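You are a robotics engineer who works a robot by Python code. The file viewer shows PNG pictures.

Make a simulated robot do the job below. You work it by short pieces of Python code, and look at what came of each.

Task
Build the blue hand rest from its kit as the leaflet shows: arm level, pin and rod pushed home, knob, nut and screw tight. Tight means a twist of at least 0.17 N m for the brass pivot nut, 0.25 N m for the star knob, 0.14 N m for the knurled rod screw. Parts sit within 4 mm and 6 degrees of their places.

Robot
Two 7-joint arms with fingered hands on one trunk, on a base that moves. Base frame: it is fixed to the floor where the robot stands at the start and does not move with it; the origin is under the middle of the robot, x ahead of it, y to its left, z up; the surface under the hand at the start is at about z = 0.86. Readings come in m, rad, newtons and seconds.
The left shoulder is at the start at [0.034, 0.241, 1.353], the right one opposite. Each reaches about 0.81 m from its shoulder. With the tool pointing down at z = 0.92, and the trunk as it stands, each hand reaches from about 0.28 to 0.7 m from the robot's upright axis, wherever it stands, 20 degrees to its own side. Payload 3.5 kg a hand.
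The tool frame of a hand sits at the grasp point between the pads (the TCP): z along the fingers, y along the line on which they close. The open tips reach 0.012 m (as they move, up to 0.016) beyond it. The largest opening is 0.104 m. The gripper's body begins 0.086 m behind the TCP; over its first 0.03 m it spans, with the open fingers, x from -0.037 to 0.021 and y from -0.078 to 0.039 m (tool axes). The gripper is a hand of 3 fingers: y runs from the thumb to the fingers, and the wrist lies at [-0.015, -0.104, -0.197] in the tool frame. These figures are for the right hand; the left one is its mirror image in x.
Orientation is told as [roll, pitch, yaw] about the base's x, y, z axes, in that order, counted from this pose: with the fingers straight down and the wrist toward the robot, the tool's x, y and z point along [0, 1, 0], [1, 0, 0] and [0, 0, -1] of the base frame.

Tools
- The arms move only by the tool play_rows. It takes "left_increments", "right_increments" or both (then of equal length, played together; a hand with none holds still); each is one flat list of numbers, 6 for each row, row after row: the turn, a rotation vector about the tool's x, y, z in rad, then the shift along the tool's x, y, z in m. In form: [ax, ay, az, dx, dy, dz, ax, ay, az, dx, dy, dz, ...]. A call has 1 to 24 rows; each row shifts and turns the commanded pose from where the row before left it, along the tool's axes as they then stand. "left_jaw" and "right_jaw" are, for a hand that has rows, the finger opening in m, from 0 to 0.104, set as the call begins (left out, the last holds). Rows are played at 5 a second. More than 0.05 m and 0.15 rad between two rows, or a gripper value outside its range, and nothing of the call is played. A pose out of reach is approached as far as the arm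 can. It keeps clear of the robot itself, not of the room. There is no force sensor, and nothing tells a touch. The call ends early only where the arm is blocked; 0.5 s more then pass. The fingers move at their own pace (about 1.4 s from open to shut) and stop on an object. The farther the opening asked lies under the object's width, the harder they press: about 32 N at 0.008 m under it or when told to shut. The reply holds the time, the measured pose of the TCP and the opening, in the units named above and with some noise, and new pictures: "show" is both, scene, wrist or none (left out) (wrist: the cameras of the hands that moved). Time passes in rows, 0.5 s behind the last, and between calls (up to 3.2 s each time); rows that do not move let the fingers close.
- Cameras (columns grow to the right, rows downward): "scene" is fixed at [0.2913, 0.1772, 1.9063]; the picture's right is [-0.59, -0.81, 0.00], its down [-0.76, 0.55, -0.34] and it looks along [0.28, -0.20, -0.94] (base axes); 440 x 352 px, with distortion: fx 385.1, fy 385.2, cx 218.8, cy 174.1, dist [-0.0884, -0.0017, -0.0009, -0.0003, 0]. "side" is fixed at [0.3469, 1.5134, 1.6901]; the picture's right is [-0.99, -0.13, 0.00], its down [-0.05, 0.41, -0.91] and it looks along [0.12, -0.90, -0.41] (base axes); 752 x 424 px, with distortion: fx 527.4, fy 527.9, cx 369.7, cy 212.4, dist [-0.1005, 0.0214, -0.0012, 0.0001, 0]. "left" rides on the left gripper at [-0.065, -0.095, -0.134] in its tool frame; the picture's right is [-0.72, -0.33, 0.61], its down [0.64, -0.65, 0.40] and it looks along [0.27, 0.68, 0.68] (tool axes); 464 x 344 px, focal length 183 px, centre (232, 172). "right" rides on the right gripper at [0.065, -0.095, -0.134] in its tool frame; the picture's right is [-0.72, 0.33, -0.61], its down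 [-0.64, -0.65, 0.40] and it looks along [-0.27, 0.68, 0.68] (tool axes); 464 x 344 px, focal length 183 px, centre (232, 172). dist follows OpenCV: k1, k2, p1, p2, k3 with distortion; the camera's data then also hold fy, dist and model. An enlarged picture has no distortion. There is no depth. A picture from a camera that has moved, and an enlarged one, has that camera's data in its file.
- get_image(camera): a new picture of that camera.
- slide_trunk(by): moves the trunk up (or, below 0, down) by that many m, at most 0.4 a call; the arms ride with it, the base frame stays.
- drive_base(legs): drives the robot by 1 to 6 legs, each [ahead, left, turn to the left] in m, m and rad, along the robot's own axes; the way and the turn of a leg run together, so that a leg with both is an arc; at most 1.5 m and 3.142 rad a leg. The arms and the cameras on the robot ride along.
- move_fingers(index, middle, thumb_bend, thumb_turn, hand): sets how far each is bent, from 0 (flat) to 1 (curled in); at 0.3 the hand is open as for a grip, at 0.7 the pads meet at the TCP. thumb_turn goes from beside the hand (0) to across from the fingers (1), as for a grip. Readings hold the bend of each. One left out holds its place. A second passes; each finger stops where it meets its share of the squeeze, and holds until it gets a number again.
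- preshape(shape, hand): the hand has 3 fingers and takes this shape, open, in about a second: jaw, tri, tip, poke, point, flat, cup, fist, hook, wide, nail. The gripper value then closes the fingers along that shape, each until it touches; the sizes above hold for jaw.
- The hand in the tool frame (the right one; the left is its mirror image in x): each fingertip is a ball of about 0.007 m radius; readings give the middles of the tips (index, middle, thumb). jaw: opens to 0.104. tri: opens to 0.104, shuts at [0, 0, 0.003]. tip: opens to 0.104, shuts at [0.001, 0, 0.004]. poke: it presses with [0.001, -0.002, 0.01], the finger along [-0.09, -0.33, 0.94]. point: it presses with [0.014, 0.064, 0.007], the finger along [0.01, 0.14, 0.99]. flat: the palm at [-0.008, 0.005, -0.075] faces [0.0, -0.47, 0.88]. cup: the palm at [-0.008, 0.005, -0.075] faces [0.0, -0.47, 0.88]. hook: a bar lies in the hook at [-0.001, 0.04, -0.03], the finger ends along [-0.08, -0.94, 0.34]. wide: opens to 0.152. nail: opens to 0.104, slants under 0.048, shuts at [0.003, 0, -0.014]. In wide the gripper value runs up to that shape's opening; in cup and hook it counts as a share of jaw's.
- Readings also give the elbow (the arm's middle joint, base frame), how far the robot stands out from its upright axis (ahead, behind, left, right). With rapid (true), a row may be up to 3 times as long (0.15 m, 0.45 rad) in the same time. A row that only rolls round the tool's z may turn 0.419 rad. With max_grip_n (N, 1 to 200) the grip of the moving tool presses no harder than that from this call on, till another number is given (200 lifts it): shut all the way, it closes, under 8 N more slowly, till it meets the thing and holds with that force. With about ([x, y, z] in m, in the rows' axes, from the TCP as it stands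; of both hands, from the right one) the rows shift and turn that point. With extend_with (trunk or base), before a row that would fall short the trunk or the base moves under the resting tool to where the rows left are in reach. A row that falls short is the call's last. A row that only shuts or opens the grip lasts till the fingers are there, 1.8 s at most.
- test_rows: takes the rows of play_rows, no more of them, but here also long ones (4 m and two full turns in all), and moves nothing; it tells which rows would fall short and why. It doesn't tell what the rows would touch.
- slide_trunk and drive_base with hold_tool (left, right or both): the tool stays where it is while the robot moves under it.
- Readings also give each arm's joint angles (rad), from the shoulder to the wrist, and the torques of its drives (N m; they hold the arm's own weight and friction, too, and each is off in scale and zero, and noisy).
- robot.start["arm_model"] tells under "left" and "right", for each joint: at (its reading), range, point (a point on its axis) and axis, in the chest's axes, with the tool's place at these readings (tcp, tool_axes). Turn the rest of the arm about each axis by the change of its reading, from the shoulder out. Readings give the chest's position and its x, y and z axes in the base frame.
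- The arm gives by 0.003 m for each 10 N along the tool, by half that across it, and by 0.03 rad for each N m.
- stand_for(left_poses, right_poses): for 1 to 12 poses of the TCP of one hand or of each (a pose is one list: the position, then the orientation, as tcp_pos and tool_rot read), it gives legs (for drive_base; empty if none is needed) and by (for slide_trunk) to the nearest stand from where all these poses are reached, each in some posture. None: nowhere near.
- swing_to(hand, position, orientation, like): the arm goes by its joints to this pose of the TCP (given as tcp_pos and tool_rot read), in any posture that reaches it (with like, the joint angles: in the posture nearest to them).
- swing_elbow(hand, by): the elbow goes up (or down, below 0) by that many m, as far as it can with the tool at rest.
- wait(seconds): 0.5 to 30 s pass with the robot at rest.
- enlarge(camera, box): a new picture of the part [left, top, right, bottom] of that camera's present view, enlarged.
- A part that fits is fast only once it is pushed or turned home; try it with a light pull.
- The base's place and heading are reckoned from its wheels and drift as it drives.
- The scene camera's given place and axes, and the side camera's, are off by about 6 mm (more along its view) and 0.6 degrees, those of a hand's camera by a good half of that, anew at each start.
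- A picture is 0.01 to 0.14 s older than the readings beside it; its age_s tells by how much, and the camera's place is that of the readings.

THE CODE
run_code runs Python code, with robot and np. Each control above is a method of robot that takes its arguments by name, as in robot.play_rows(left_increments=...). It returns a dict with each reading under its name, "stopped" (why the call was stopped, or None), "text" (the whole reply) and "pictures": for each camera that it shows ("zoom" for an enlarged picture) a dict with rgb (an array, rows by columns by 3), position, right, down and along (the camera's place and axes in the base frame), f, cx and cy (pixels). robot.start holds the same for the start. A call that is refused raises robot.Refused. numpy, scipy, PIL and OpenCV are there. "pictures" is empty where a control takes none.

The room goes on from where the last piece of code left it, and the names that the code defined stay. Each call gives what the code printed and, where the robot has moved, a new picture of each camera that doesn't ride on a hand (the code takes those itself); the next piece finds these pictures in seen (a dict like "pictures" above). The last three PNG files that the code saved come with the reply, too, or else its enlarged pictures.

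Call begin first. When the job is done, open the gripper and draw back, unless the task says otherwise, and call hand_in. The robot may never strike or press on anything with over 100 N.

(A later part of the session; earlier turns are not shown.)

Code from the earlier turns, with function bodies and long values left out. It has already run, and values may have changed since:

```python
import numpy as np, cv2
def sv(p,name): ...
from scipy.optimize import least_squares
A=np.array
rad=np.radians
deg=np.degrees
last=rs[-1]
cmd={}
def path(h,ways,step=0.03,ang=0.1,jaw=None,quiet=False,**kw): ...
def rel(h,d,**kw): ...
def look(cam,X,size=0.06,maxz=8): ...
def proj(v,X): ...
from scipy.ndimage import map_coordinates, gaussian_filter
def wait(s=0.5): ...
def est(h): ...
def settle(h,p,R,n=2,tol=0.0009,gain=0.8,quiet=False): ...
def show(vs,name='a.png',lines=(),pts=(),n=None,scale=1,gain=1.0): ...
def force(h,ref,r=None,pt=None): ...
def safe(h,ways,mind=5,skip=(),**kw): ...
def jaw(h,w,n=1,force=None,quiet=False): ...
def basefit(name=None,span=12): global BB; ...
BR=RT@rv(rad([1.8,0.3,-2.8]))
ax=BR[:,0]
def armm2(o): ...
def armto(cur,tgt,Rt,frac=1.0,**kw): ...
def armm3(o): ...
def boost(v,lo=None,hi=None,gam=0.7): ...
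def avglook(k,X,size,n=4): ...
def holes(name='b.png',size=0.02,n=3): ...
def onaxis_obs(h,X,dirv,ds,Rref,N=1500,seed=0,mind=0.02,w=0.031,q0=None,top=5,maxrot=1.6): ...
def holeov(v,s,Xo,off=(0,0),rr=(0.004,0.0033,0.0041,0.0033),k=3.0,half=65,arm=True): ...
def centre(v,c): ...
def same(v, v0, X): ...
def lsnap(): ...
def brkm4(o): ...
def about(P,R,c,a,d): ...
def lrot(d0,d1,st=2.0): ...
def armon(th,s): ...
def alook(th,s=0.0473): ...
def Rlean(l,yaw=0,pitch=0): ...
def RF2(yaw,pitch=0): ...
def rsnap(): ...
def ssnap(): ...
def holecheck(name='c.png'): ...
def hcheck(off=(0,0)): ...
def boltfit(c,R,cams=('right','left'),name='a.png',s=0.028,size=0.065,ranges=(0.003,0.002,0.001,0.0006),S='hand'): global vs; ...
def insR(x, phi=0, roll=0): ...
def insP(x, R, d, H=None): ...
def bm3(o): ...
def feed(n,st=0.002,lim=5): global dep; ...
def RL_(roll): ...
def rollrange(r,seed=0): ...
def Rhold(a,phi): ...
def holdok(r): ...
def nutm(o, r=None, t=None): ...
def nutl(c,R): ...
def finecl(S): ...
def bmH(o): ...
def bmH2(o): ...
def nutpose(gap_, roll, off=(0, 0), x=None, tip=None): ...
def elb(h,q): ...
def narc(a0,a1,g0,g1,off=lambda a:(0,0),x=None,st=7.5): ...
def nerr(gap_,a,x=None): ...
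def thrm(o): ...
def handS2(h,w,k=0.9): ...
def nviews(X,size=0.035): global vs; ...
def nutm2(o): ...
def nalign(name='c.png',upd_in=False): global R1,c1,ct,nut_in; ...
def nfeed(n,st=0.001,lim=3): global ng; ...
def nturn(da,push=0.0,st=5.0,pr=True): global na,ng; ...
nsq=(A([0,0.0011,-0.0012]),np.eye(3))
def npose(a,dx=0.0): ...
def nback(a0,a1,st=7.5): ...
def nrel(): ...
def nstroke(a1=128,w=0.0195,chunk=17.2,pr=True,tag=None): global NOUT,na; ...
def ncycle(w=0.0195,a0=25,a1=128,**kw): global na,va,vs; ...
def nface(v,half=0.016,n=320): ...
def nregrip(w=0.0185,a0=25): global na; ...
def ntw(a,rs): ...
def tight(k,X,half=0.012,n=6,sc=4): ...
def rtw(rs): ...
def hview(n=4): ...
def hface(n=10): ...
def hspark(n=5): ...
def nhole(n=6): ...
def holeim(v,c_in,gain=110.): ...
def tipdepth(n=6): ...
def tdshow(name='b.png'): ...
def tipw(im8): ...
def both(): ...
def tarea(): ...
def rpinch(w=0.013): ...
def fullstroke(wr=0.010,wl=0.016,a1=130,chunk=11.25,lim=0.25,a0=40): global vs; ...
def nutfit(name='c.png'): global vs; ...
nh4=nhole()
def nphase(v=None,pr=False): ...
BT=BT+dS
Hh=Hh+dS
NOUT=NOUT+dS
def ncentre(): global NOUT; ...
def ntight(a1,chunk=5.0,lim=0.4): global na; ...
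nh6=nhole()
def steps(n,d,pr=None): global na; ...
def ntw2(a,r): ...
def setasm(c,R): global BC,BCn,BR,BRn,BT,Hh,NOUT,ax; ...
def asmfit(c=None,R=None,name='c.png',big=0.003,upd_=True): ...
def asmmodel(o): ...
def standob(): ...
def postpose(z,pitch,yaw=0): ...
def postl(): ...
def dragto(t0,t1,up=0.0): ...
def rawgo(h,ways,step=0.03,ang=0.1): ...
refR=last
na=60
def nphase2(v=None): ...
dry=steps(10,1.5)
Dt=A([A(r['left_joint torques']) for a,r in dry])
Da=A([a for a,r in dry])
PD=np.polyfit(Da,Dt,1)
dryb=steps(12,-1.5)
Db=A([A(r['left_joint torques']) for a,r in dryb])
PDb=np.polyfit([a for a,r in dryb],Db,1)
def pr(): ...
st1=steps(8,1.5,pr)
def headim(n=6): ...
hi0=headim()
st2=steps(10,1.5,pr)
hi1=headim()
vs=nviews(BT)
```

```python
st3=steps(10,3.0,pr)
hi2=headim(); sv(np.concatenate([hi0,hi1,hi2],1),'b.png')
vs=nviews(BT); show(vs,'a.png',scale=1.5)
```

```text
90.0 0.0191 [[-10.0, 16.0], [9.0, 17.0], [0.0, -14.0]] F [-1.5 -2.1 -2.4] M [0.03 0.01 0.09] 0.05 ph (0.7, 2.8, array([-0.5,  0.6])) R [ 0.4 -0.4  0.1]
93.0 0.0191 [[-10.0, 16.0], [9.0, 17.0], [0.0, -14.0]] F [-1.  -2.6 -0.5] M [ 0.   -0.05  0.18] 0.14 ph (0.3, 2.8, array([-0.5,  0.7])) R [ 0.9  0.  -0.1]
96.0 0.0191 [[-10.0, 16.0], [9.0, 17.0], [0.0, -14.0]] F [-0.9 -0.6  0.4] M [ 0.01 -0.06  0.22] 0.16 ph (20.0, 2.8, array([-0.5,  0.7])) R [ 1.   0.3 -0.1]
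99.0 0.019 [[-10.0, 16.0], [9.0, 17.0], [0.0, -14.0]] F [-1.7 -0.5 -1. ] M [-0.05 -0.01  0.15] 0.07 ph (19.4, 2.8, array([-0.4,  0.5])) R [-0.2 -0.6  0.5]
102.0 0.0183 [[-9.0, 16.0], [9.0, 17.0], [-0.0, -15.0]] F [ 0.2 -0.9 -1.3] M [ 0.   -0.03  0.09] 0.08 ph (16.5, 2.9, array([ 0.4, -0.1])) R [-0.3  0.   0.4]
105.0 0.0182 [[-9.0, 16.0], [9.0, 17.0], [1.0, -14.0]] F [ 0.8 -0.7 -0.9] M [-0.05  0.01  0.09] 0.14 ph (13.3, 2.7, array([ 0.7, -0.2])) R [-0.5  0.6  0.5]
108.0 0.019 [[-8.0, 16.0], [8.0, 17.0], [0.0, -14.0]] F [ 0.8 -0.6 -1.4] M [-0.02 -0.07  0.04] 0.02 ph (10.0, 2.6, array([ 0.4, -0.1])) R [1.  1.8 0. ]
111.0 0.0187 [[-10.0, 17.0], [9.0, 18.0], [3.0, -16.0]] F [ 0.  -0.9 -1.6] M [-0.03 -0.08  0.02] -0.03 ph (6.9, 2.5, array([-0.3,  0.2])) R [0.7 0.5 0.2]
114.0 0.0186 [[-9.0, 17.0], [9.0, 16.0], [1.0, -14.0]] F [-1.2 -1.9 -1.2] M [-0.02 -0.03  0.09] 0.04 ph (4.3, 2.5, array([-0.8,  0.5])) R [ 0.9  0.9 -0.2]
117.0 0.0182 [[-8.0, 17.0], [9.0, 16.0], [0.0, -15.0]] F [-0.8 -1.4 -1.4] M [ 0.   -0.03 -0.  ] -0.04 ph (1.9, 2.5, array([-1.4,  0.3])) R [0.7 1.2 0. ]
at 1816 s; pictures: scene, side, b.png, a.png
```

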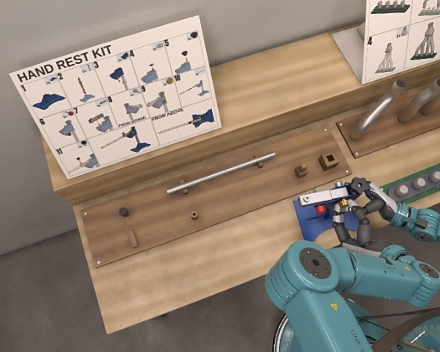

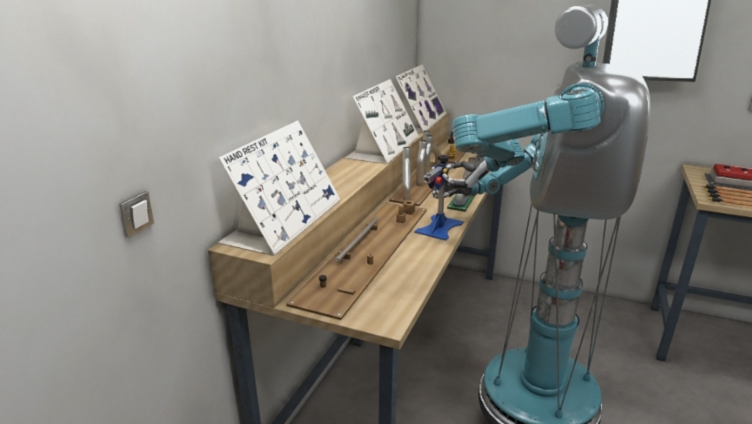

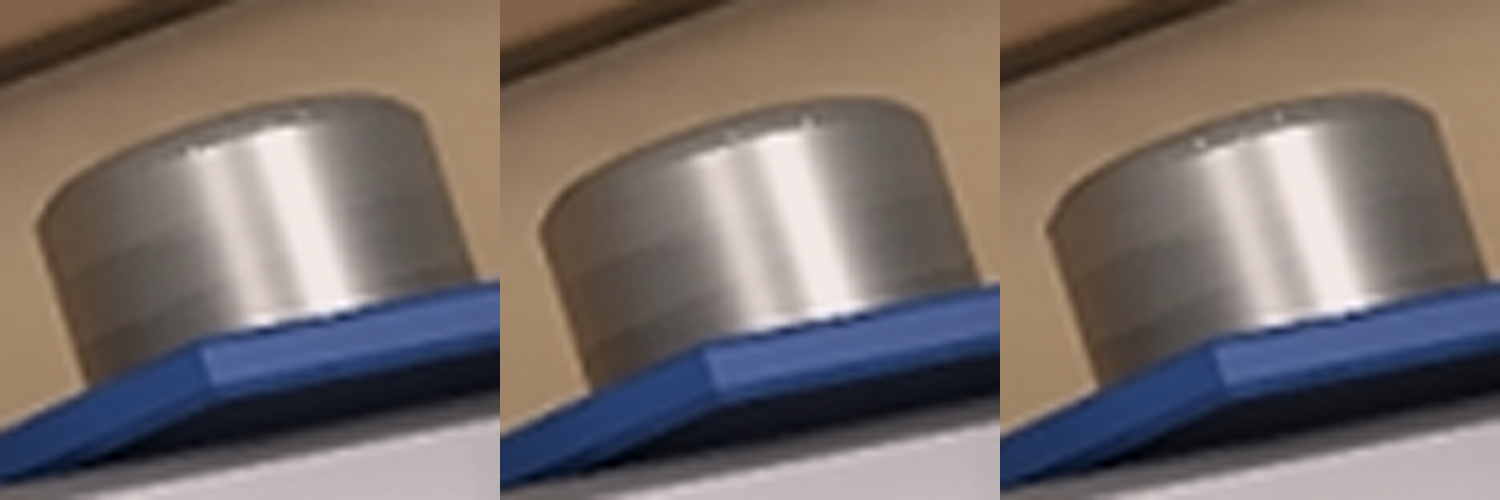

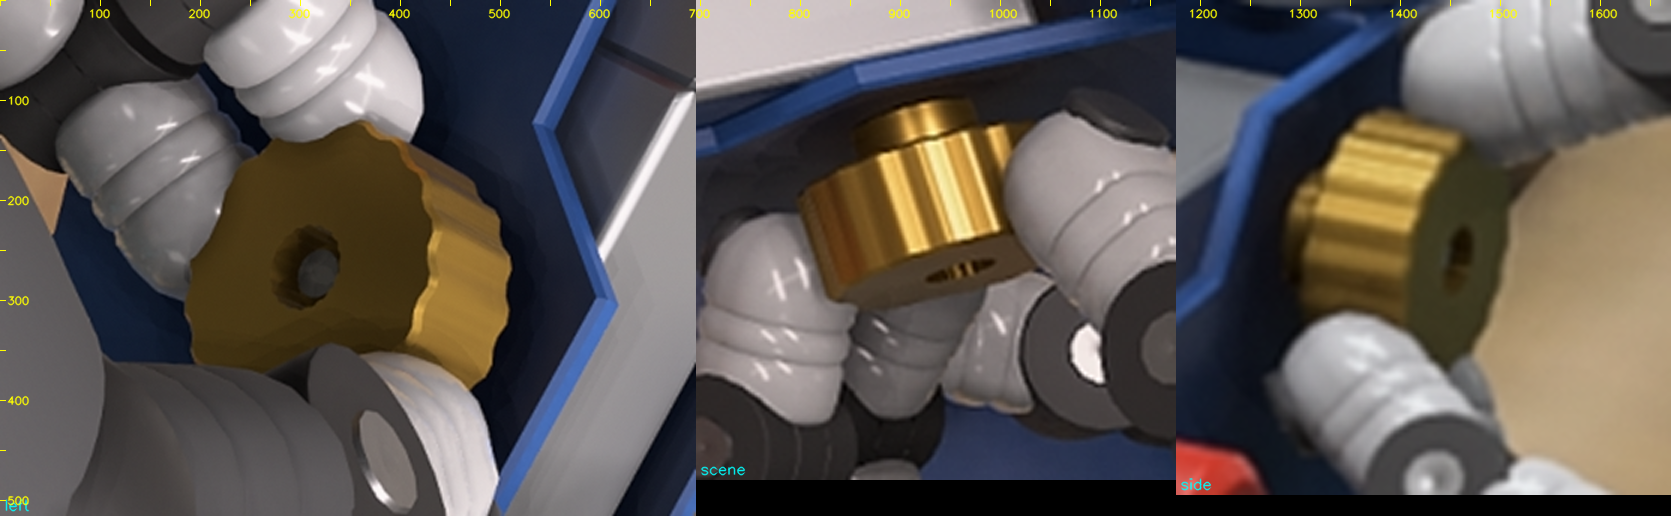

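```python
jaw('left',0.032,n=4,quiet=True); print(nphase(),nphase2())
path('left',nback(na,54),ang=0.149,quiet=True); na=54; settle('left',*npose(na),quiet=True); steps(2,3.0); print(na,nphase(),nphase2(),nrel().round(1))
dry2=steps(20,3.0)
allD=dry+dry2; Dt=A([A(r['left_joint torques']) for a,r in allD]); Da=A([a for a,r in allD]); PD=np.polyfit(Da,Dt,2); print(np.std(Dt-A([np.polyval(PD,a) for a in Da]),0).round(2))
for a,r in st1+st2+st3: print(a,ntw2(a,r))
print('dry',[float(ntw2(a,r)[1][2]) for a,r in dry2])
```

```text
(1.5, 2.6, array([-1.6,  1.2]), 1.0) (0.8, 2.6, array([-1.6,  1.2]))
60.0 (18.0, 2.6, array([ 0.5, -1.7]), 1.0) (13.4, 1.9, array([ 1.1, -2.4])) [ 0.5 -0.9  0.7]
[0.34 0.26 0.19 0.24 0.05 0.06 0.03]
61.5 (array([-0.3,  1. ,  2.2]), array([ 0.01, -0.02,  0.06]), 0.04)
63.0 (array([-1.7, -0.4,  0.6]), array([ 0.05, -0.05,  0.02]), 0.03)
64.5 (array([-1.4, -0.5, -1.3]), array([-0.03, -0.  ,  0.06]), 0.03)
66.0 (array([-3.6,  0.6, -1.3]), array([ 0.06, -0.  ,  0.06]), 0.0)
67.5 (array([-2.5,  0.5,  1.5]), array([-0.01, -0.05,  0.06]), -0.01)
69.0 (array([-2.9,  1. ,  1.2]), array([ 0.01, -0.04,  0.16]), 0.07)
70.5 (array([-2.4,  1.3,  1.9]), array([ 0.  , -0.05,  0.18]), 0.08)
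72.0 (array([-2.5,  1. ,  1.1]), array([-0.02, -0.04,  0.17]), 0.07)
73.5 (array([-1.8,  0.9, -0.1]), array([ 0.01, -0.02,  0.2 ]), 0.12)
75.0 (array([-1.3,  2.1,  1.4]), array([ 0.  , -0.02,  0.22]), 0.11)
76.5 (array([-3.9, -0.4, -0.1]), array([-0.  , -0.03,  0.16]), 0.08)
78.0 (array([-3. ,  0.9,  1.5]), array([ 0.  , -0.05,  0.17]), 0.06)
79.5 (array([-2.6,  1.1,  1. ]), array([ 0.02, -0.05,  0.2 ]), 0.09)
81.0 (array([-1.1,  0.9,  1.4]), array([ 0.02, -0.02,  0.24]), 0.18)
82.5 (array([-2. , -0.4,  1.3]), array([0.04, 0.01, 0.19]), 0.2)
84.0 (array([-1.7, -0.1,  1.1]), array([ 0.03, -0.01,  0.25]), 0.22)
85.5 (array([-3.2, -2.6, -1.2]), array([ 0.04, -0.03,  0.22]), 0.22)
87.0 (array([-2.3, -1.9, -1.5]), array([ 0.06, -0.05,  0.14]), 0.13)
90.0 (array([-2.4, -1.2, -2.5]), array([0.05, 0.02, 0.12]), 0.1)
93.0 (array([-2.1, -2. , -0.5]), array([ 0.01, -0.01,  0.21]), 0.2)
96.0 (array([-1.1, -0.3,  0.5]), array([ 0.02, -0.02,  0.25]), 0.22)
99.0 (array([-1.8, -0.1, -0.8]), array([-0.02,  0.04,  0.18]), 0.15)
102.0 (array([-0.1, -1.2, -0.9]), array([0.03, 0.01, 0.13]), 0.16)
105.0 (array([ 0.6, -1.2, -0.3]), array([-0.  ,  0.06,  0.14]), 0.24)
108.0 (array([ 0.7, -1.2, -0.6]), array([ 0.  , -0.02,  0.09]), 0.12)
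111.0 (array([ 0.1, -1.3, -0.5]), array([ 0.  , -0.03,  0.08]), 0.09)
114.0 (array([-1.2, -2.3,  0.2]), array([0.02, 0.02, 0.15]), 0.17)
117.0 (array([-0.7, -2. ,  0.3]), array([0.04, 0.01, 0.07]), 0.09)
dry [-0.04, 0.04, -0.04, -0.05, 0.04, 0.01, -0.05, -0.06, 0.05, 0.06, 0.03, -0.01, 0.03, -0.02, -0.05, -0.05, 0.02, 0.05, -0.08, 0.06]
at 1834 s; pictures: scene, side, 4842_zoom.png, 4848_zoom.png, 4849_zoom.png
```

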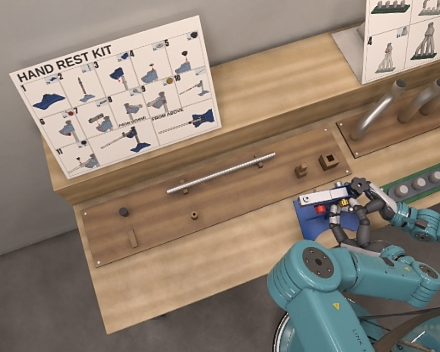

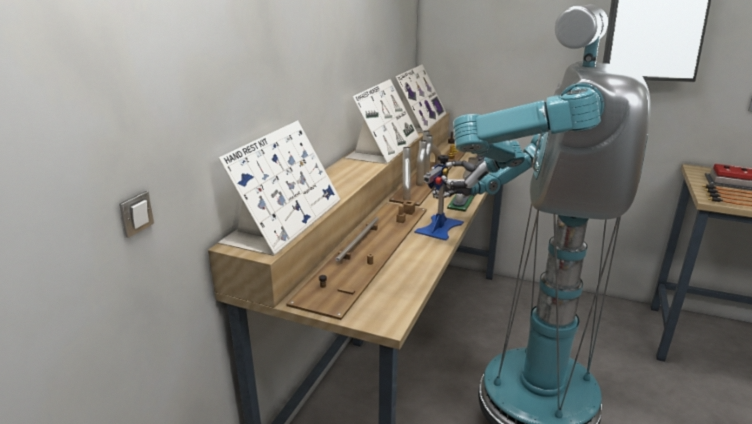

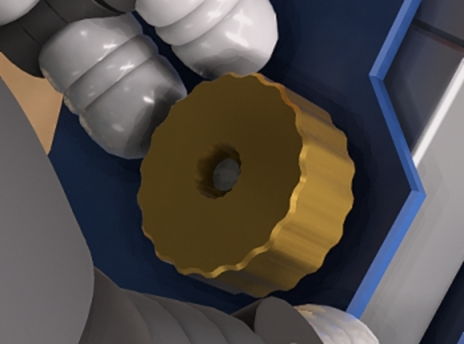

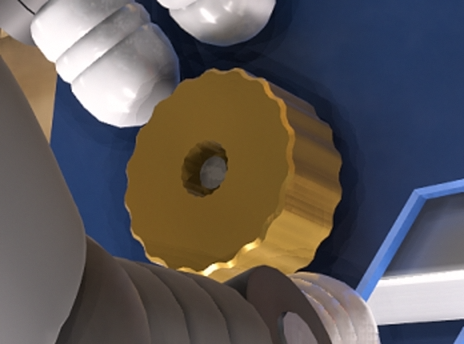

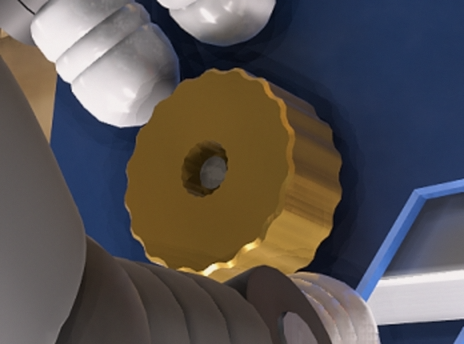

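```python
path('left',nback(na,54),ang=0.149,quiet=True); na=54; settle('left',*npose(na),quiet=True); steps(2,3.0); print(nphase(),nphase2()); ncentre(); print(nphase(),nphase2(),nrel().round(1))
for w in (0.020,0.016,0.012,0.008):
    jaw('left',w,n=3,quiet=True); wait(0.5)
    if pr(): break
vs=nviews(BT); show(vs,'a.png',scale=1.5)
```

```text
(17.6, 2.7, array([-0.3, -0.2]), 1.0) (14.8, 2.0, array([ 0.2, -0.7]))
centre [-0.3 -0.2] NOUT [-3.8  0.4 -0.8]
(17.5, 2.6, array([0.8, 0.4]), 1.0) (15.1, 2.1, array([ 1.1, -0.1])) [ 0.   0.  -0.8]
60.0 0.022 [[-9.0, 17.0], [9.0, 18.0], [-0.0, -18.0]] F [-0.3 -1.5 -0.9] M [-0.    0.02 -0.03] -0.01 ph (15.2, 2.2, array([ 1.2, -0. ])) R [ 1.5 -0.1 -0. ]
60.0 0.0207 [[-9.0, 16.0], [10.0, 17.0], [-0.0, -15.0]] F [ 0.  -0.  -0.6] M [ 0.01 -0.   -0.  ] -0.01 ph (15.7, 2.5, array([1.4, 0.6])) R [ 1.7 -0.1  0.3]
60.0 0.0173 [[-9.0, 15.0], [8.0, 16.0], [-0.0, -15.0]] F [-1.3 -0.4 -0.2] M [0.   0.03 0.07] 0.04 ph (15.6, 2.1, array([0.9, 0.1])) R [ 1.2 -0.3  0.5]
60.0 0.0158 [[-8.0, 15.0], [10.0, 16.0], [0.0, -14.0]] F [-0.2 -0.6  0.1] M [-0.03  0.07  0.01] 0.06 ph (15.1, 2.4, array([1.7, 0.1])) R [ 0.6 -0.5  0.6]
at 1845 s; pictures: scene, side, a.png
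```

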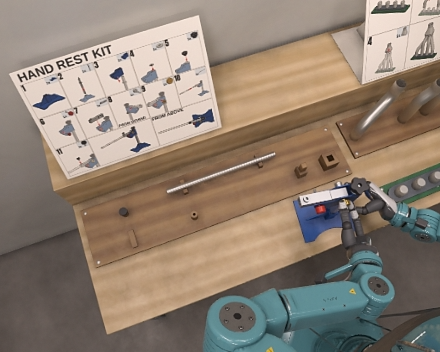

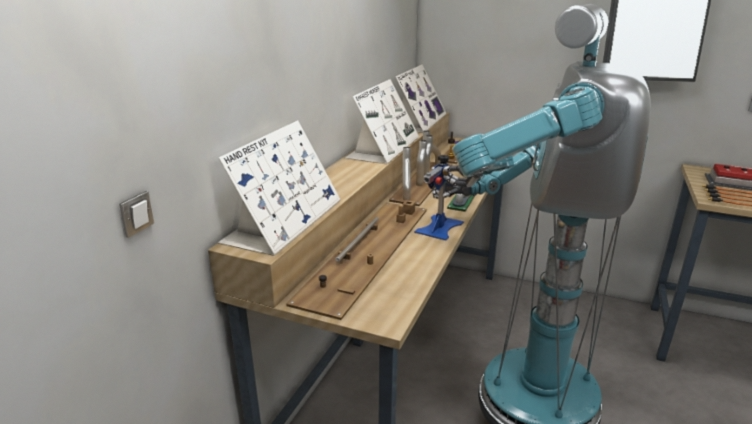

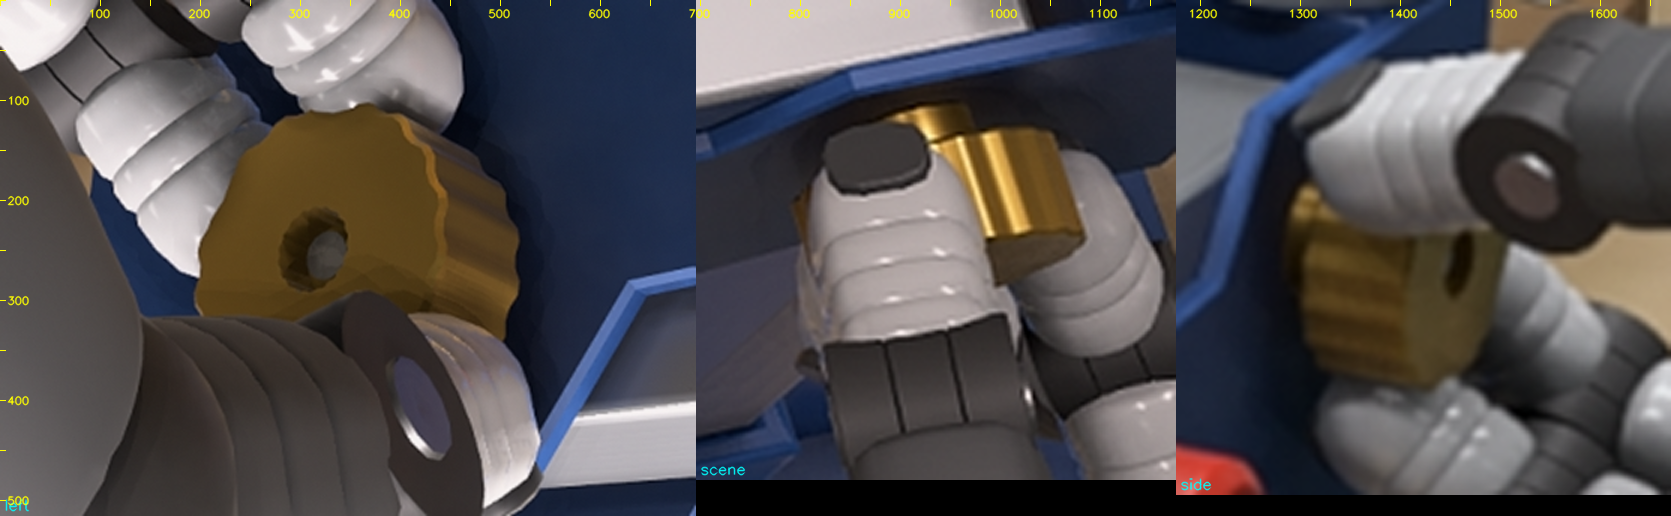

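```python
def pr():
    tw=ntw2(na,last); f=force('right',refR)
    print(round(na,1),last['left_width'],(A(last['left_fingertips'])[:,:2]*1000).round(0).tolist(),'F',tw[0],'M',tw[1],tw[2],'ph',nphase2(),'R',f.round(1))
    return np.linalg.norm(tw[0])>8 or np.linalg.norm(f)>10 or last['left_width']<0.010 or tw[1][2]>0.42
st4=steps(12,2.0,pr)
vs=nviews(BT); show(vs,'a.png',scale=1.5)
```

```text
62.0 0.0171 [[-8.0, 16.0], [9.0, 16.0], [-1.0, -15.0]] F [0.4 0.5 1.4] M [ 0.04  0.02 -0.02] 0.02 ph (14.3, 2.5, array([1. , 0.4])) R [1.1 0.2 0.5]
64.0 0.0171 [[-8.0, 16.0], [10.0, 16.0], [-1.0, -15.0]] F [0.6 0.4 1.4] M [ 0.03  0.02 -0.03] 0.03 ph (13.1, 2.8, array([1.4, 0.5])) R [1.1 0.4 0.4]
66.0 0.0166 [[-8.0, 16.0], [10.0, 16.0], [-1.0, -14.0]] F [ 0.8 -1.  -0.5] M [-0.01  0.    0.01] 0.06 ph (11.9, 3.0, array([1.2, 0.7])) R [0.7 0.3 0.5]
68.0 0.0163 [[-8.0, 16.0], [10.0, 16.0], [-2.0, -14.0]] F [0.1 1.1 0.8] M [0.01 0.   0.13] 0.12 ph (10.2, 2.9, array([1.2, 0.7])) R [1.  0.7 0.5]
70.0 0.0163 [[-8.0, 16.0], [10.0, 16.0], [-2.0, -14.0]] F [-0.   1.7  1.2] M [ 0.04 -0.02  0.2 ] 0.16 ph (8.6, 2.8, array([1.1, 0.6])) R [0.3 0.1 0.7]
72.0 0.0162 [[-8.0, 16.0], [10.0, 15.0], [-2.0, -14.0]] F [-1.   3.6  1.7] M [0.02 0.   0.19] 0.11 ph (6.9, 2.8, array([1. , 0.6])) R [0.7 0.5 0.7]
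74.0 0.0166 [[-8.0, 14.0], [11.0, 16.0], [-2.0, -14.0]] F [ 0.2  2.6 -0.3] M [ 0.01 -0.01  0.16] 0.12 ph (4.3, 3.3, array([2. , 0.2])) R [0.6 0.2 0.7]
76.0 0.0166 [[-7.0, 14.0], [11.0, 16.0], [-1.0, -15.0]] F [ 0.6  1.3 -0.2] M [-0.    0.01  0.14] 0.15 ph (3.8, 3.1, array([2.9, 0.2])) R [0.3 0.3 0.8]
78.0 0.0166 [[-7.0, 14.0], [11.0, 16.0], [-1.0, -16.0]] F [ 1.2  1.2 -0.6] M [-0.01  0.01  0.23] 0.26 ph (1.7, 3.1, array([3.1, 0.2])) R [0.8 0.4 0.8]
80.0 0.0166 [[-7.0, 14.0], [11.0, 16.0], [-1.0, -16.0]] F [ 1.9  2.9 -0.4] M [0.07 0.03 0.19] 0.25 ph (19.9, 2.7, array([3.7, 0. ])) R [0.8 1.8 0.7]
82.0 0.0163 [[-7.0, 13.0], [10.0, 17.0], [-1.0, -15.0]] F [2.5 3.7 0.1] M [-0.05  0.01  0.25] 0.31 ph (19.1, 2.3, array([ 3.7, -0.1])) R [0.8 2.2 1. ]
84.0 0.0156 [[-7.0, 12.0], [10.0, 17.0], [-1.0, -15.0]] F [ 2.3  3.7 -1.3] M [-0.    0.03  0.24] 0.29 ph (18.8, 1.7, array([ 3.8, -0.2])) R [0.8 2.6 0.9]
at 1852 s; pictures: scene, side, a.png
```

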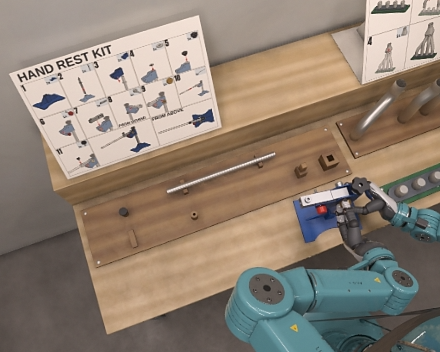

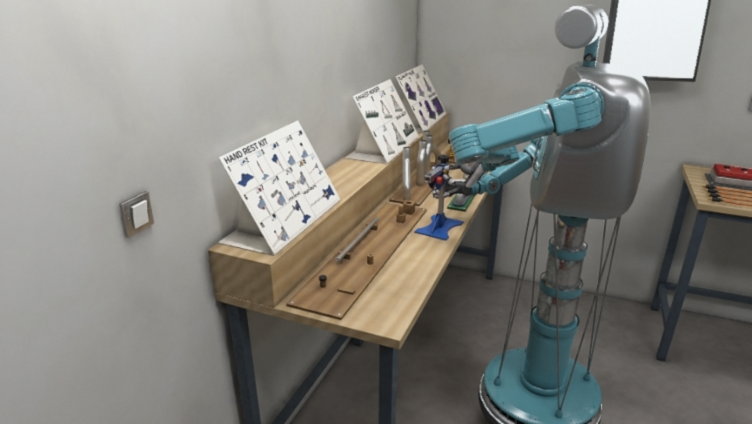

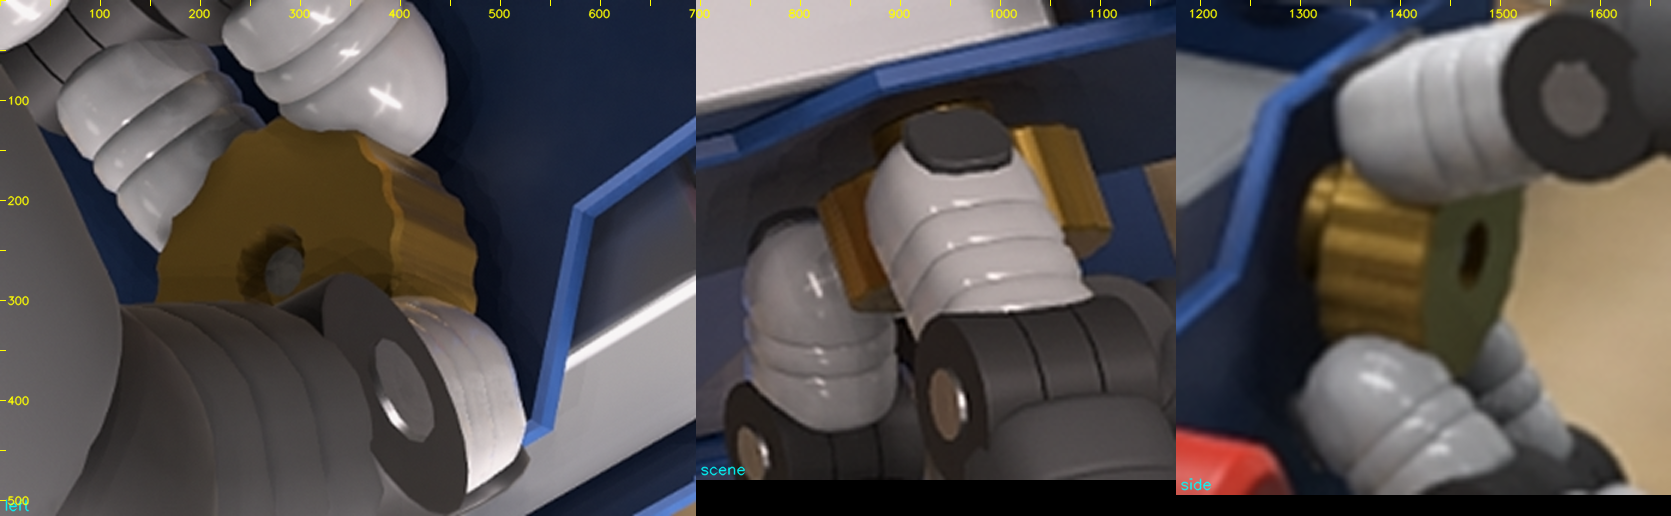

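```python
def follow(g=0.5,target=1.0):
    global NOUT
    c=nphase2()[2]; d=cmd['left'][1]@A([np.clip((c[0]-target)*g,-1,1)*1e-3,0,0]); NOUT=NOUT+d; return d
def steps2(n,da):
    global na
    out=[]
    for i in range(n):
        d=follow(); P0,Q0=cmd['left']; path('left',[about(P0+d,Q0,NOUT,ax,da)],ang=0.149,quiet=True); na+=da; out.append((na,last))
        if pr(): break
    return out
_=steps2(2,0.5)
st5=steps2(7,2.0)
vs=nviews(BT); show(vs,'a.png',scale=1.5)
```

```text
84.5 0.0155 [[-9.0, 12.0], [10.0, 16.0], [-0.0, -15.0]] F [ 4.5  4.2 -1.1] M [-0.03  0.02  0.24] 0.39 ph (19.8, 1.7, array([ 3.8, -0.2])) R [0.3 2.5 1. ]
85.0 0.0152 [[-7.0, 12.0], [10.0, 15.0], [-0.0, -15.0]] F [ 6.   3.  -2.6] M [-0.07  0.13  0.16] 0.48 ph (3.0, 1.1, array([ 3.8, -0.3])) R [0.9 3.3 0.8]
87.0 0.0151 [[-9.0, 11.0], [10.0, 15.0], [-0.0, -15.0]] F [ 7.6  2.6 -0.7] M [-0.05  0.09  0.18] 0.55 ph (1.4, 0.9, array([ 3.9, -0.1])) R [1.1 3.9 0.5]
at 1854 s; pictures: scene, side, a.png
```

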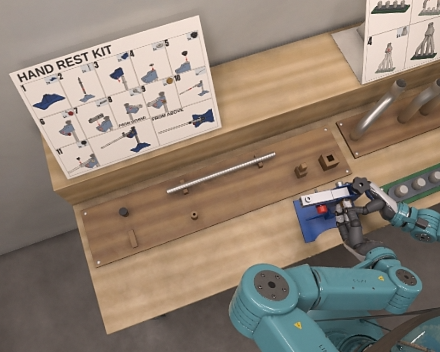

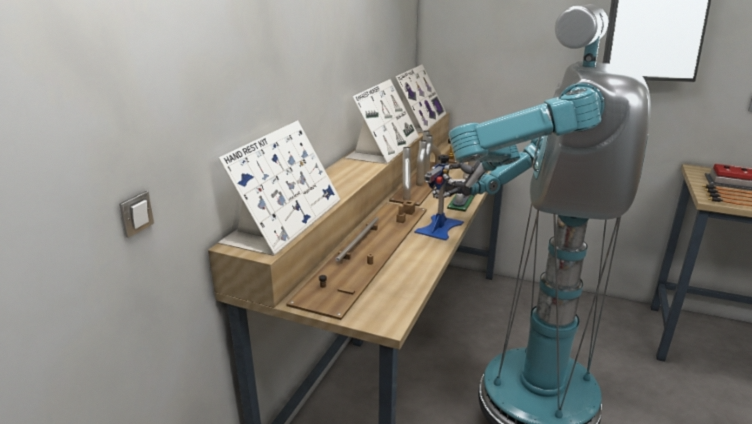

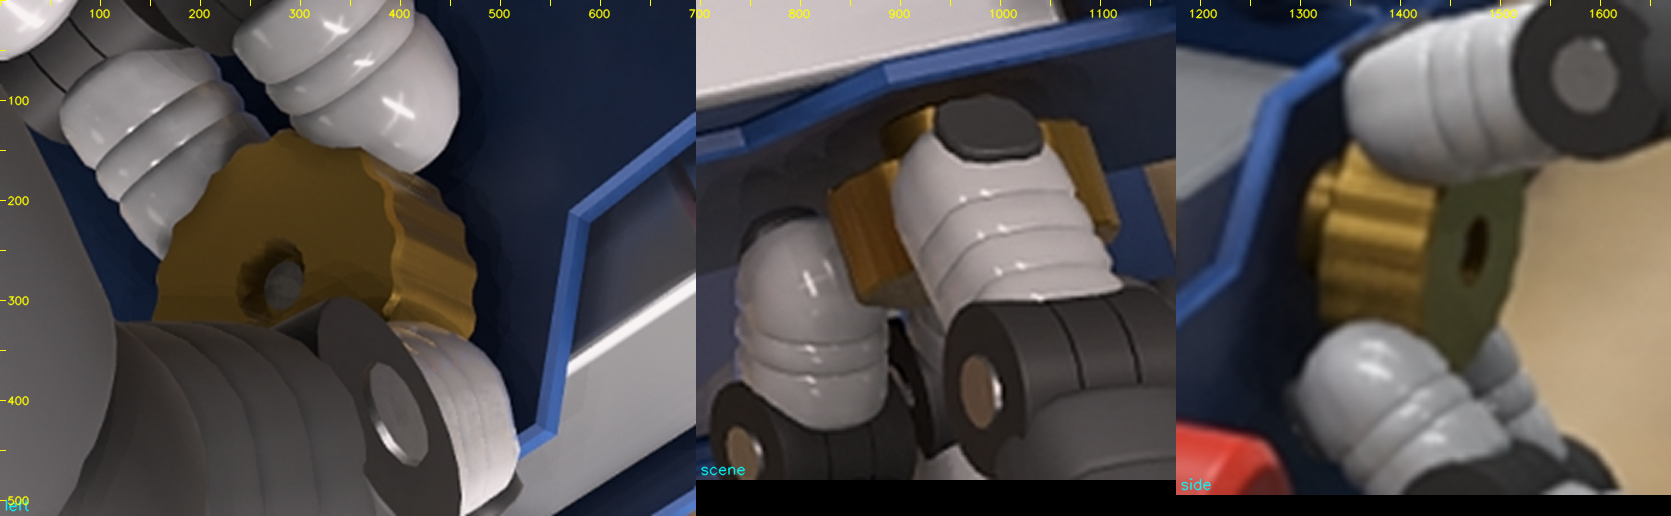

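```python
d=-cmd['left'][1][:,0]*0.003; NOUT=NOUT+d; rel('left',d,quiet=True); pr()
jaw('left',0.02,n=2,quiet=True); jaw('left',0.032,n=3,quiet=True); print(nphase(),nphase2(),force('right',refR).round(1))
path('left',nback(na,54),ang=0.149,quiet=True); na=54; settle('left',*npose(na),quiet=True); steps(2,3.0); print(na,nphase(),nphase2(),nrel().round(1))
nh7=nhole(); sv(np.concatenate([nh4,nh6,nh7],1),'b.png'); basefit(span=2)
```

```text
87.0 0.015 [[-9.0, 10.0], [9.0, 16.0], [-0.0, -15.0]] F [ 3.5  3.3 -2. ] M [-0.01  0.16  0.14] 0.35 ph (20.0, 0.0, array([3.9, 0.6])) R [1.7 3.7 0.5]
(17.4, 2.7, array([-0.4, -2.4]), 1.0) (17.7, 2.3, array([-0.2, -2.2])) [1.1 0.5 1.3]
60.0 (4.1, 2.5, array([0.8, 2.4]), 1.0) (1.2, 2.6, array([1.3, 2.1])) [-0.1  0.9 -1.1]
base [ 0.3754 -0.1436  0.8563] turn -7.97
at 1860 s; pictures: scene, side, b.png
```

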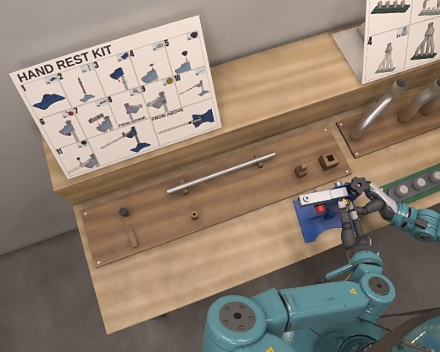

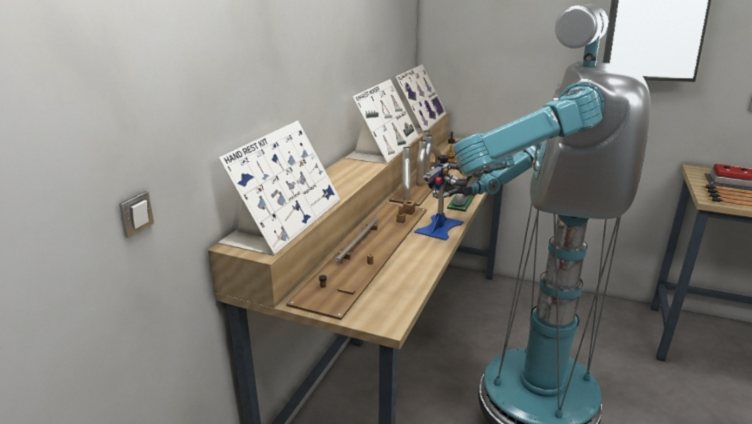

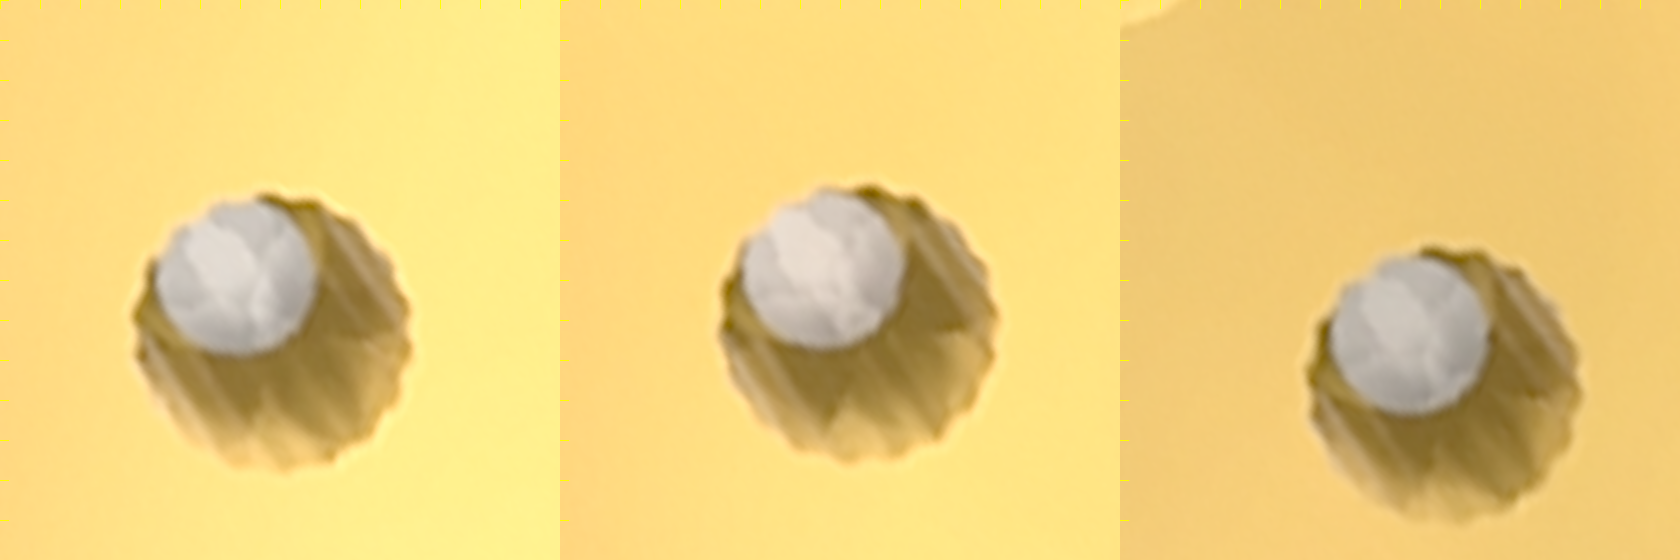

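```python
def ncentre(xo=0.0):
    global NOUT
    for k in range(2):
        c=nphase()[2]*1e-3; P,Q=est('left'); z=nrel()[2]*1e-3
        d=Q@A([c[0]+0.49*z-xo,c[1]+0.72*z-0.0002,z*0.5]); rel('left',d*0.8,quiet=True)
    P,Q=est('left'); c=nphase()[2]*1e-3; z=nrel()[2]*1e-3; e=P+Q@(nsq[0]+A([c[0]+0.49*z,c[1]+0.72*z,0]))-NOUT; NOUT=NOUT+e-ax*(e@ax); print('centre',(c*1000).round(1),'z',round(z*1000,1),'NOUT',(BR.T@(NOUT-BT)*1000).round(1))
ncentre(-0.001); ph0=nphase()[0]
for w in (0.019,0.013,0.007):
    jaw('left',w,n=2,quiet=True)
pr()
def brisk(da,n):
    global na
    P0,Q0=cmd['left']; path('left',[about(P0,Q0,NOUT,ax,da*t) for t in np.linspace(0,1,n+1)[1:]],ang=0.149,quiet=True); na+=da; pr()
brisk(21,3); brisk(7,1)
vs=nviews(BT); show(vs,'a.png',scale=1.5)
def nback60():
    global na
    jaw('left',0.02,n=2,quiet=True); jaw('left',0.032,n=3,quiet=True)
    path('left',nback(na,54),ang=0.149,quiet=True); na=54; settle('left',*npose(na),quiet=True); steps(2,3.0); print(na,nphase(),nphase2(),nrel().round(1))
nback60(); print('was',ph0)
```

```text
centre [-1.5 -0.1] z 0.8 NOUT [-3.8 -1.  -0.3]
60.0 0.0169 [[-11.0, 16.0], [11.0, 15.0], [0.0, -14.0]] F [-0.1 -0.2  0.8] M [-0.02  0.02 -0.03] -0.01 ph (19.2, 1.8, array([-0.3, -0.2])) R [ 0.  -0.5 -0.4]
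81.0 0.016 [[-11.0, 16.0], [12.0, 13.0], [-4.0, -13.0]] F [-3.2  4.7  2.7] M [-0.01 -0.09  0.19] -0.08 ph (13.5, 2.5, array([-2.2,  5.3])) R [-1.1 -1.3  0.2]
88.0 0.0161 [[-9.0, 16.0], [12.0, 13.0], [-6.0, -13.0]] F [-3.3  3.2  1.2] M [ 0.03 -0.08  0.23] -0.02 ph (14.0, 4.5, array([-2.3,  5.7])) R [-0.6 -1.3 -0.2]
60.0 (4.4, 2.6, array([-1.2, -0.5]), 1.0) (19.3, 1.6, array([-0.2, -1.2])) [0.1 0.  0.8]
was 4.4
at 1872 s; pictures: scene, side, a.png
```

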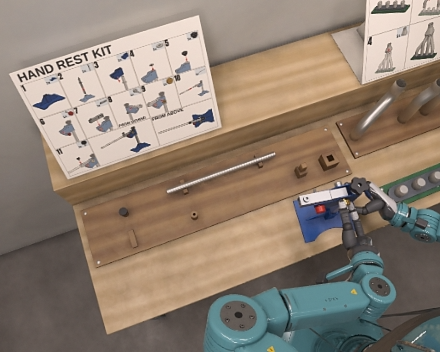

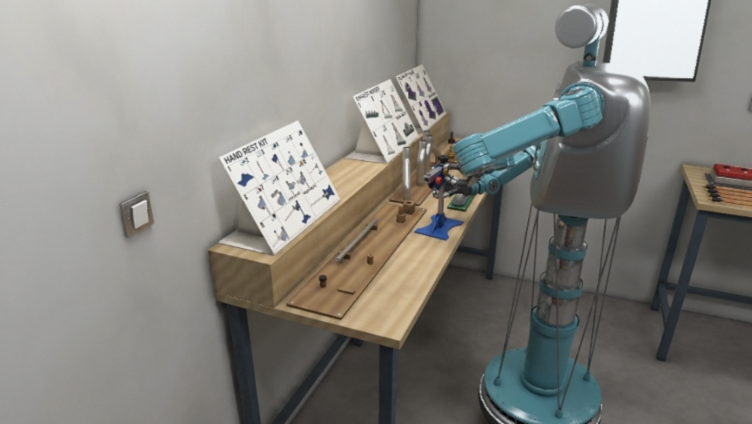

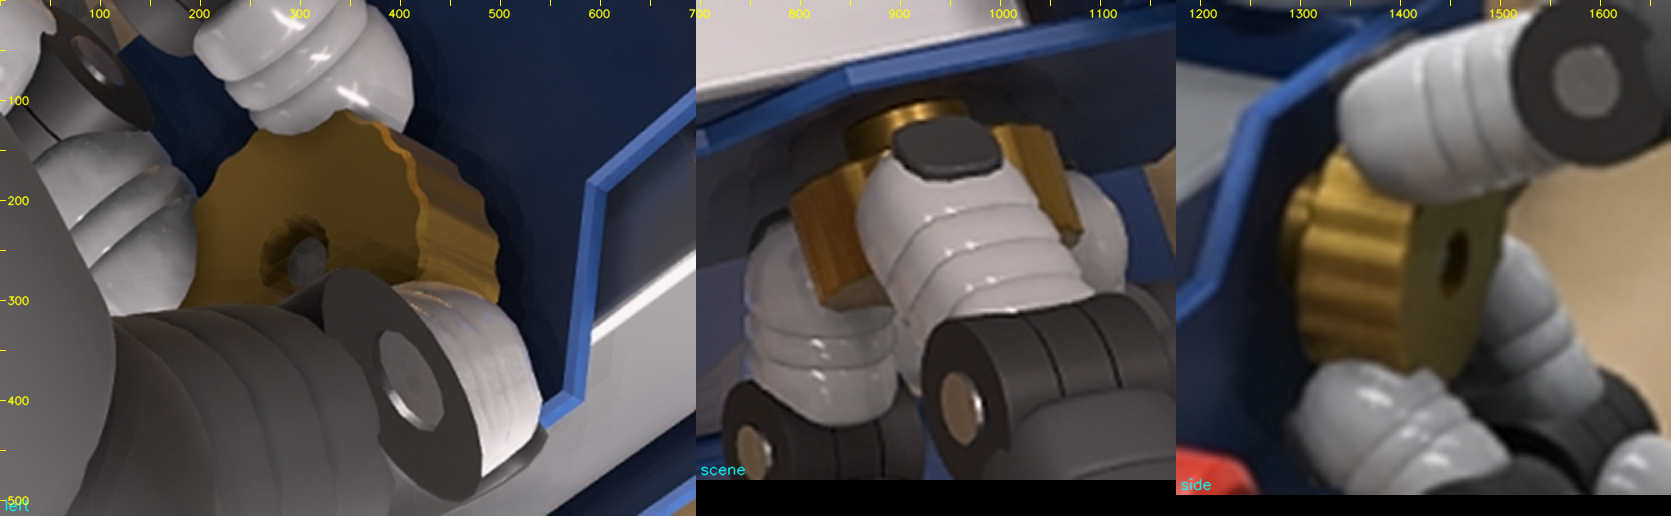

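```python
ncentre(-0.0038); ph0=nphase()[0]; print(ph0,nphase2())
for w in (0.022,0.019,0.016):
    jaw('left',w,n=2,quiet=True); pr()
def pr():
    tw=ntw2(na,last); f=force('right',refR); p=nphase2()
    print(round(na,1),last['left_width'],(A(last['left_fingertips'])[:,:2]*1000).round(0).tolist(),'F',tw[0],'M',tw[1],tw[2],'ph',p,'R',f.round(1))
    return np.linalg.norm(tw[0])>8 or np.linalg.norm(f)>10 or last['left_width']<0.012 or tw[1][2]>0.42
st6=steps(10,2.5,pr)
vs=nviews(BT); show(vs,'a.png',scale=1.5)
```

```text
centre [-3.2  0.5] z -0.0 NOUT [-3.8 -1.3 -0.5]
4.4 (19.9, 1.9, array([-2.4, -0.1]))
60.0 0.021 [[-10.0, 20.0], [9.0, 18.0], [0.0, -17.0]] F [ 1.9 -1.2  0.3] M [ 0.03  0.02 -0.04] 0.09 ph (4.0, 4.4, array([-2.8, -1.2])) R [-0.6  0.1  0.2]
60.0 0.0214 [[-11.0, 19.0], [8.0, 16.0], [-1.0, -15.0]] F [ 1.3 -2.2  0.4] M [-0.02  0.05 -0.07] 0.08 ph (9.5, 12.4, array([-3.1, -0.4])) R [ 0.4  0.4 -0. ]
60.0 0.0195 [[-9.0, 18.0], [8.0, 16.0], [-0.0, -15.0]] F [ 1.2 -2.1  0.3] M [ 0.05  0.04 -0.03] 0.1 ph (8.5, 15.1, array([-3. , -0.6])) R [ 0.3  0.5 -0.1]
62.5 0.0192 [[-9.0, 18.0], [8.0, 16.0], [-2.0, -14.0]] F [ 1.3 -0.7  1.9] M [ 0.    0.05 -0.06] 0.08 ph (8.1, 10.0, array([-3. , -0.9])) R [-1.3  0.5  0.2]
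65.0 0.0185 [[-9.0, 18.0], [8.0, 15.0], [-0.0, -15.0]] F [ 0.7 -1.1  1.8] M [ 0.06  0.09 -0.07] 0.08 ph (5.4, 10.7, array([ 1.2, -7.3])) R [-1.6 -0.2  0.4]
67.5 0.0199 [[-10.0, 18.0], [9.0, 15.0], [-2.0, -15.0]] F [ 0.3 -0.7  1.6] M [0.07 0.01 0.08] 0.14 ph (10.0, 8.0, array([ 1.6, -6.5])) R [-0.8  0.1  0.1]
70.0 0.0186 [[-9.0, 17.0], [9.0, 14.0], [-1.0, -15.0]] F [-0.  -0.2  1.7] M [ 0.03 -0.01  0.11] 0.13 ph (14.0, 7.7, array([ 3.9, -0.3])) R [-0.4 -0.   0.2]
72.5 0.0185 [[-9.0, 17.0], [9.0, 14.0], [0.0, -15.0]] F [-0.3  0.3  2. ] M [ 0.01 -0.02  0.07] 0.07 ph (14.1, 7.7, array([ 3.9, -0.3])) R [-0.8 -0.8  0.3]
75.0 0.0201 [[-9.0, 19.0], [9.0, 13.0], [0.0, -14.0]] F [-1.6 -2.8  0.1] M [-0.   -0.05  0.11] 0.05 ph (7.6, 5.8, array([ 1.3, -6.6])) R [-0.8 -1.3  0.6]
77.5 0.0194 [[-9.0, 18.0], [9.0, 13.0], [-0.0, -15.0]] F [-2.5 -0.7  0.4] M [-0.07  0.06  0.09] 0.04 ph (9.6, 7.7, array([ 3.8, -1. ])) R [-1.  -1.1  0.7]
80.0 0.0189 [[-9.0, 18.0], [9.0, 13.0], [-1.0, -13.0]] F [-2.6  0.5  1.9] M [0.01 0.02 0.07] -0.02 ph (8.0, 8.0, array([ 3.8, -1.3])) R [-1.  -1.2  0.8]
82.5 0.0181 [[-9.0, 18.0], [9.0, 13.0], [-2.0, -15.0]] F [-1.5  1.3  0.9] M [ 0.01 -0.04  0.09] -0.03 ph (0.6, 5.9, array([3.9, 0.5])) R [-1.1 -0.8  0.8]
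85.0 0.019 [[-9.0, 18.0], [9.0, 13.0], [-2.0, -15.0]] F [-1.3 -0.7 -0.6] M [-0.   -0.01  0.08] 0.02 ph (18.7, 7.0, array([3.9, 0.3])) R [-0.7 -0.8  0.8]
at 1883 s; pictures: scene, side, a.png
```

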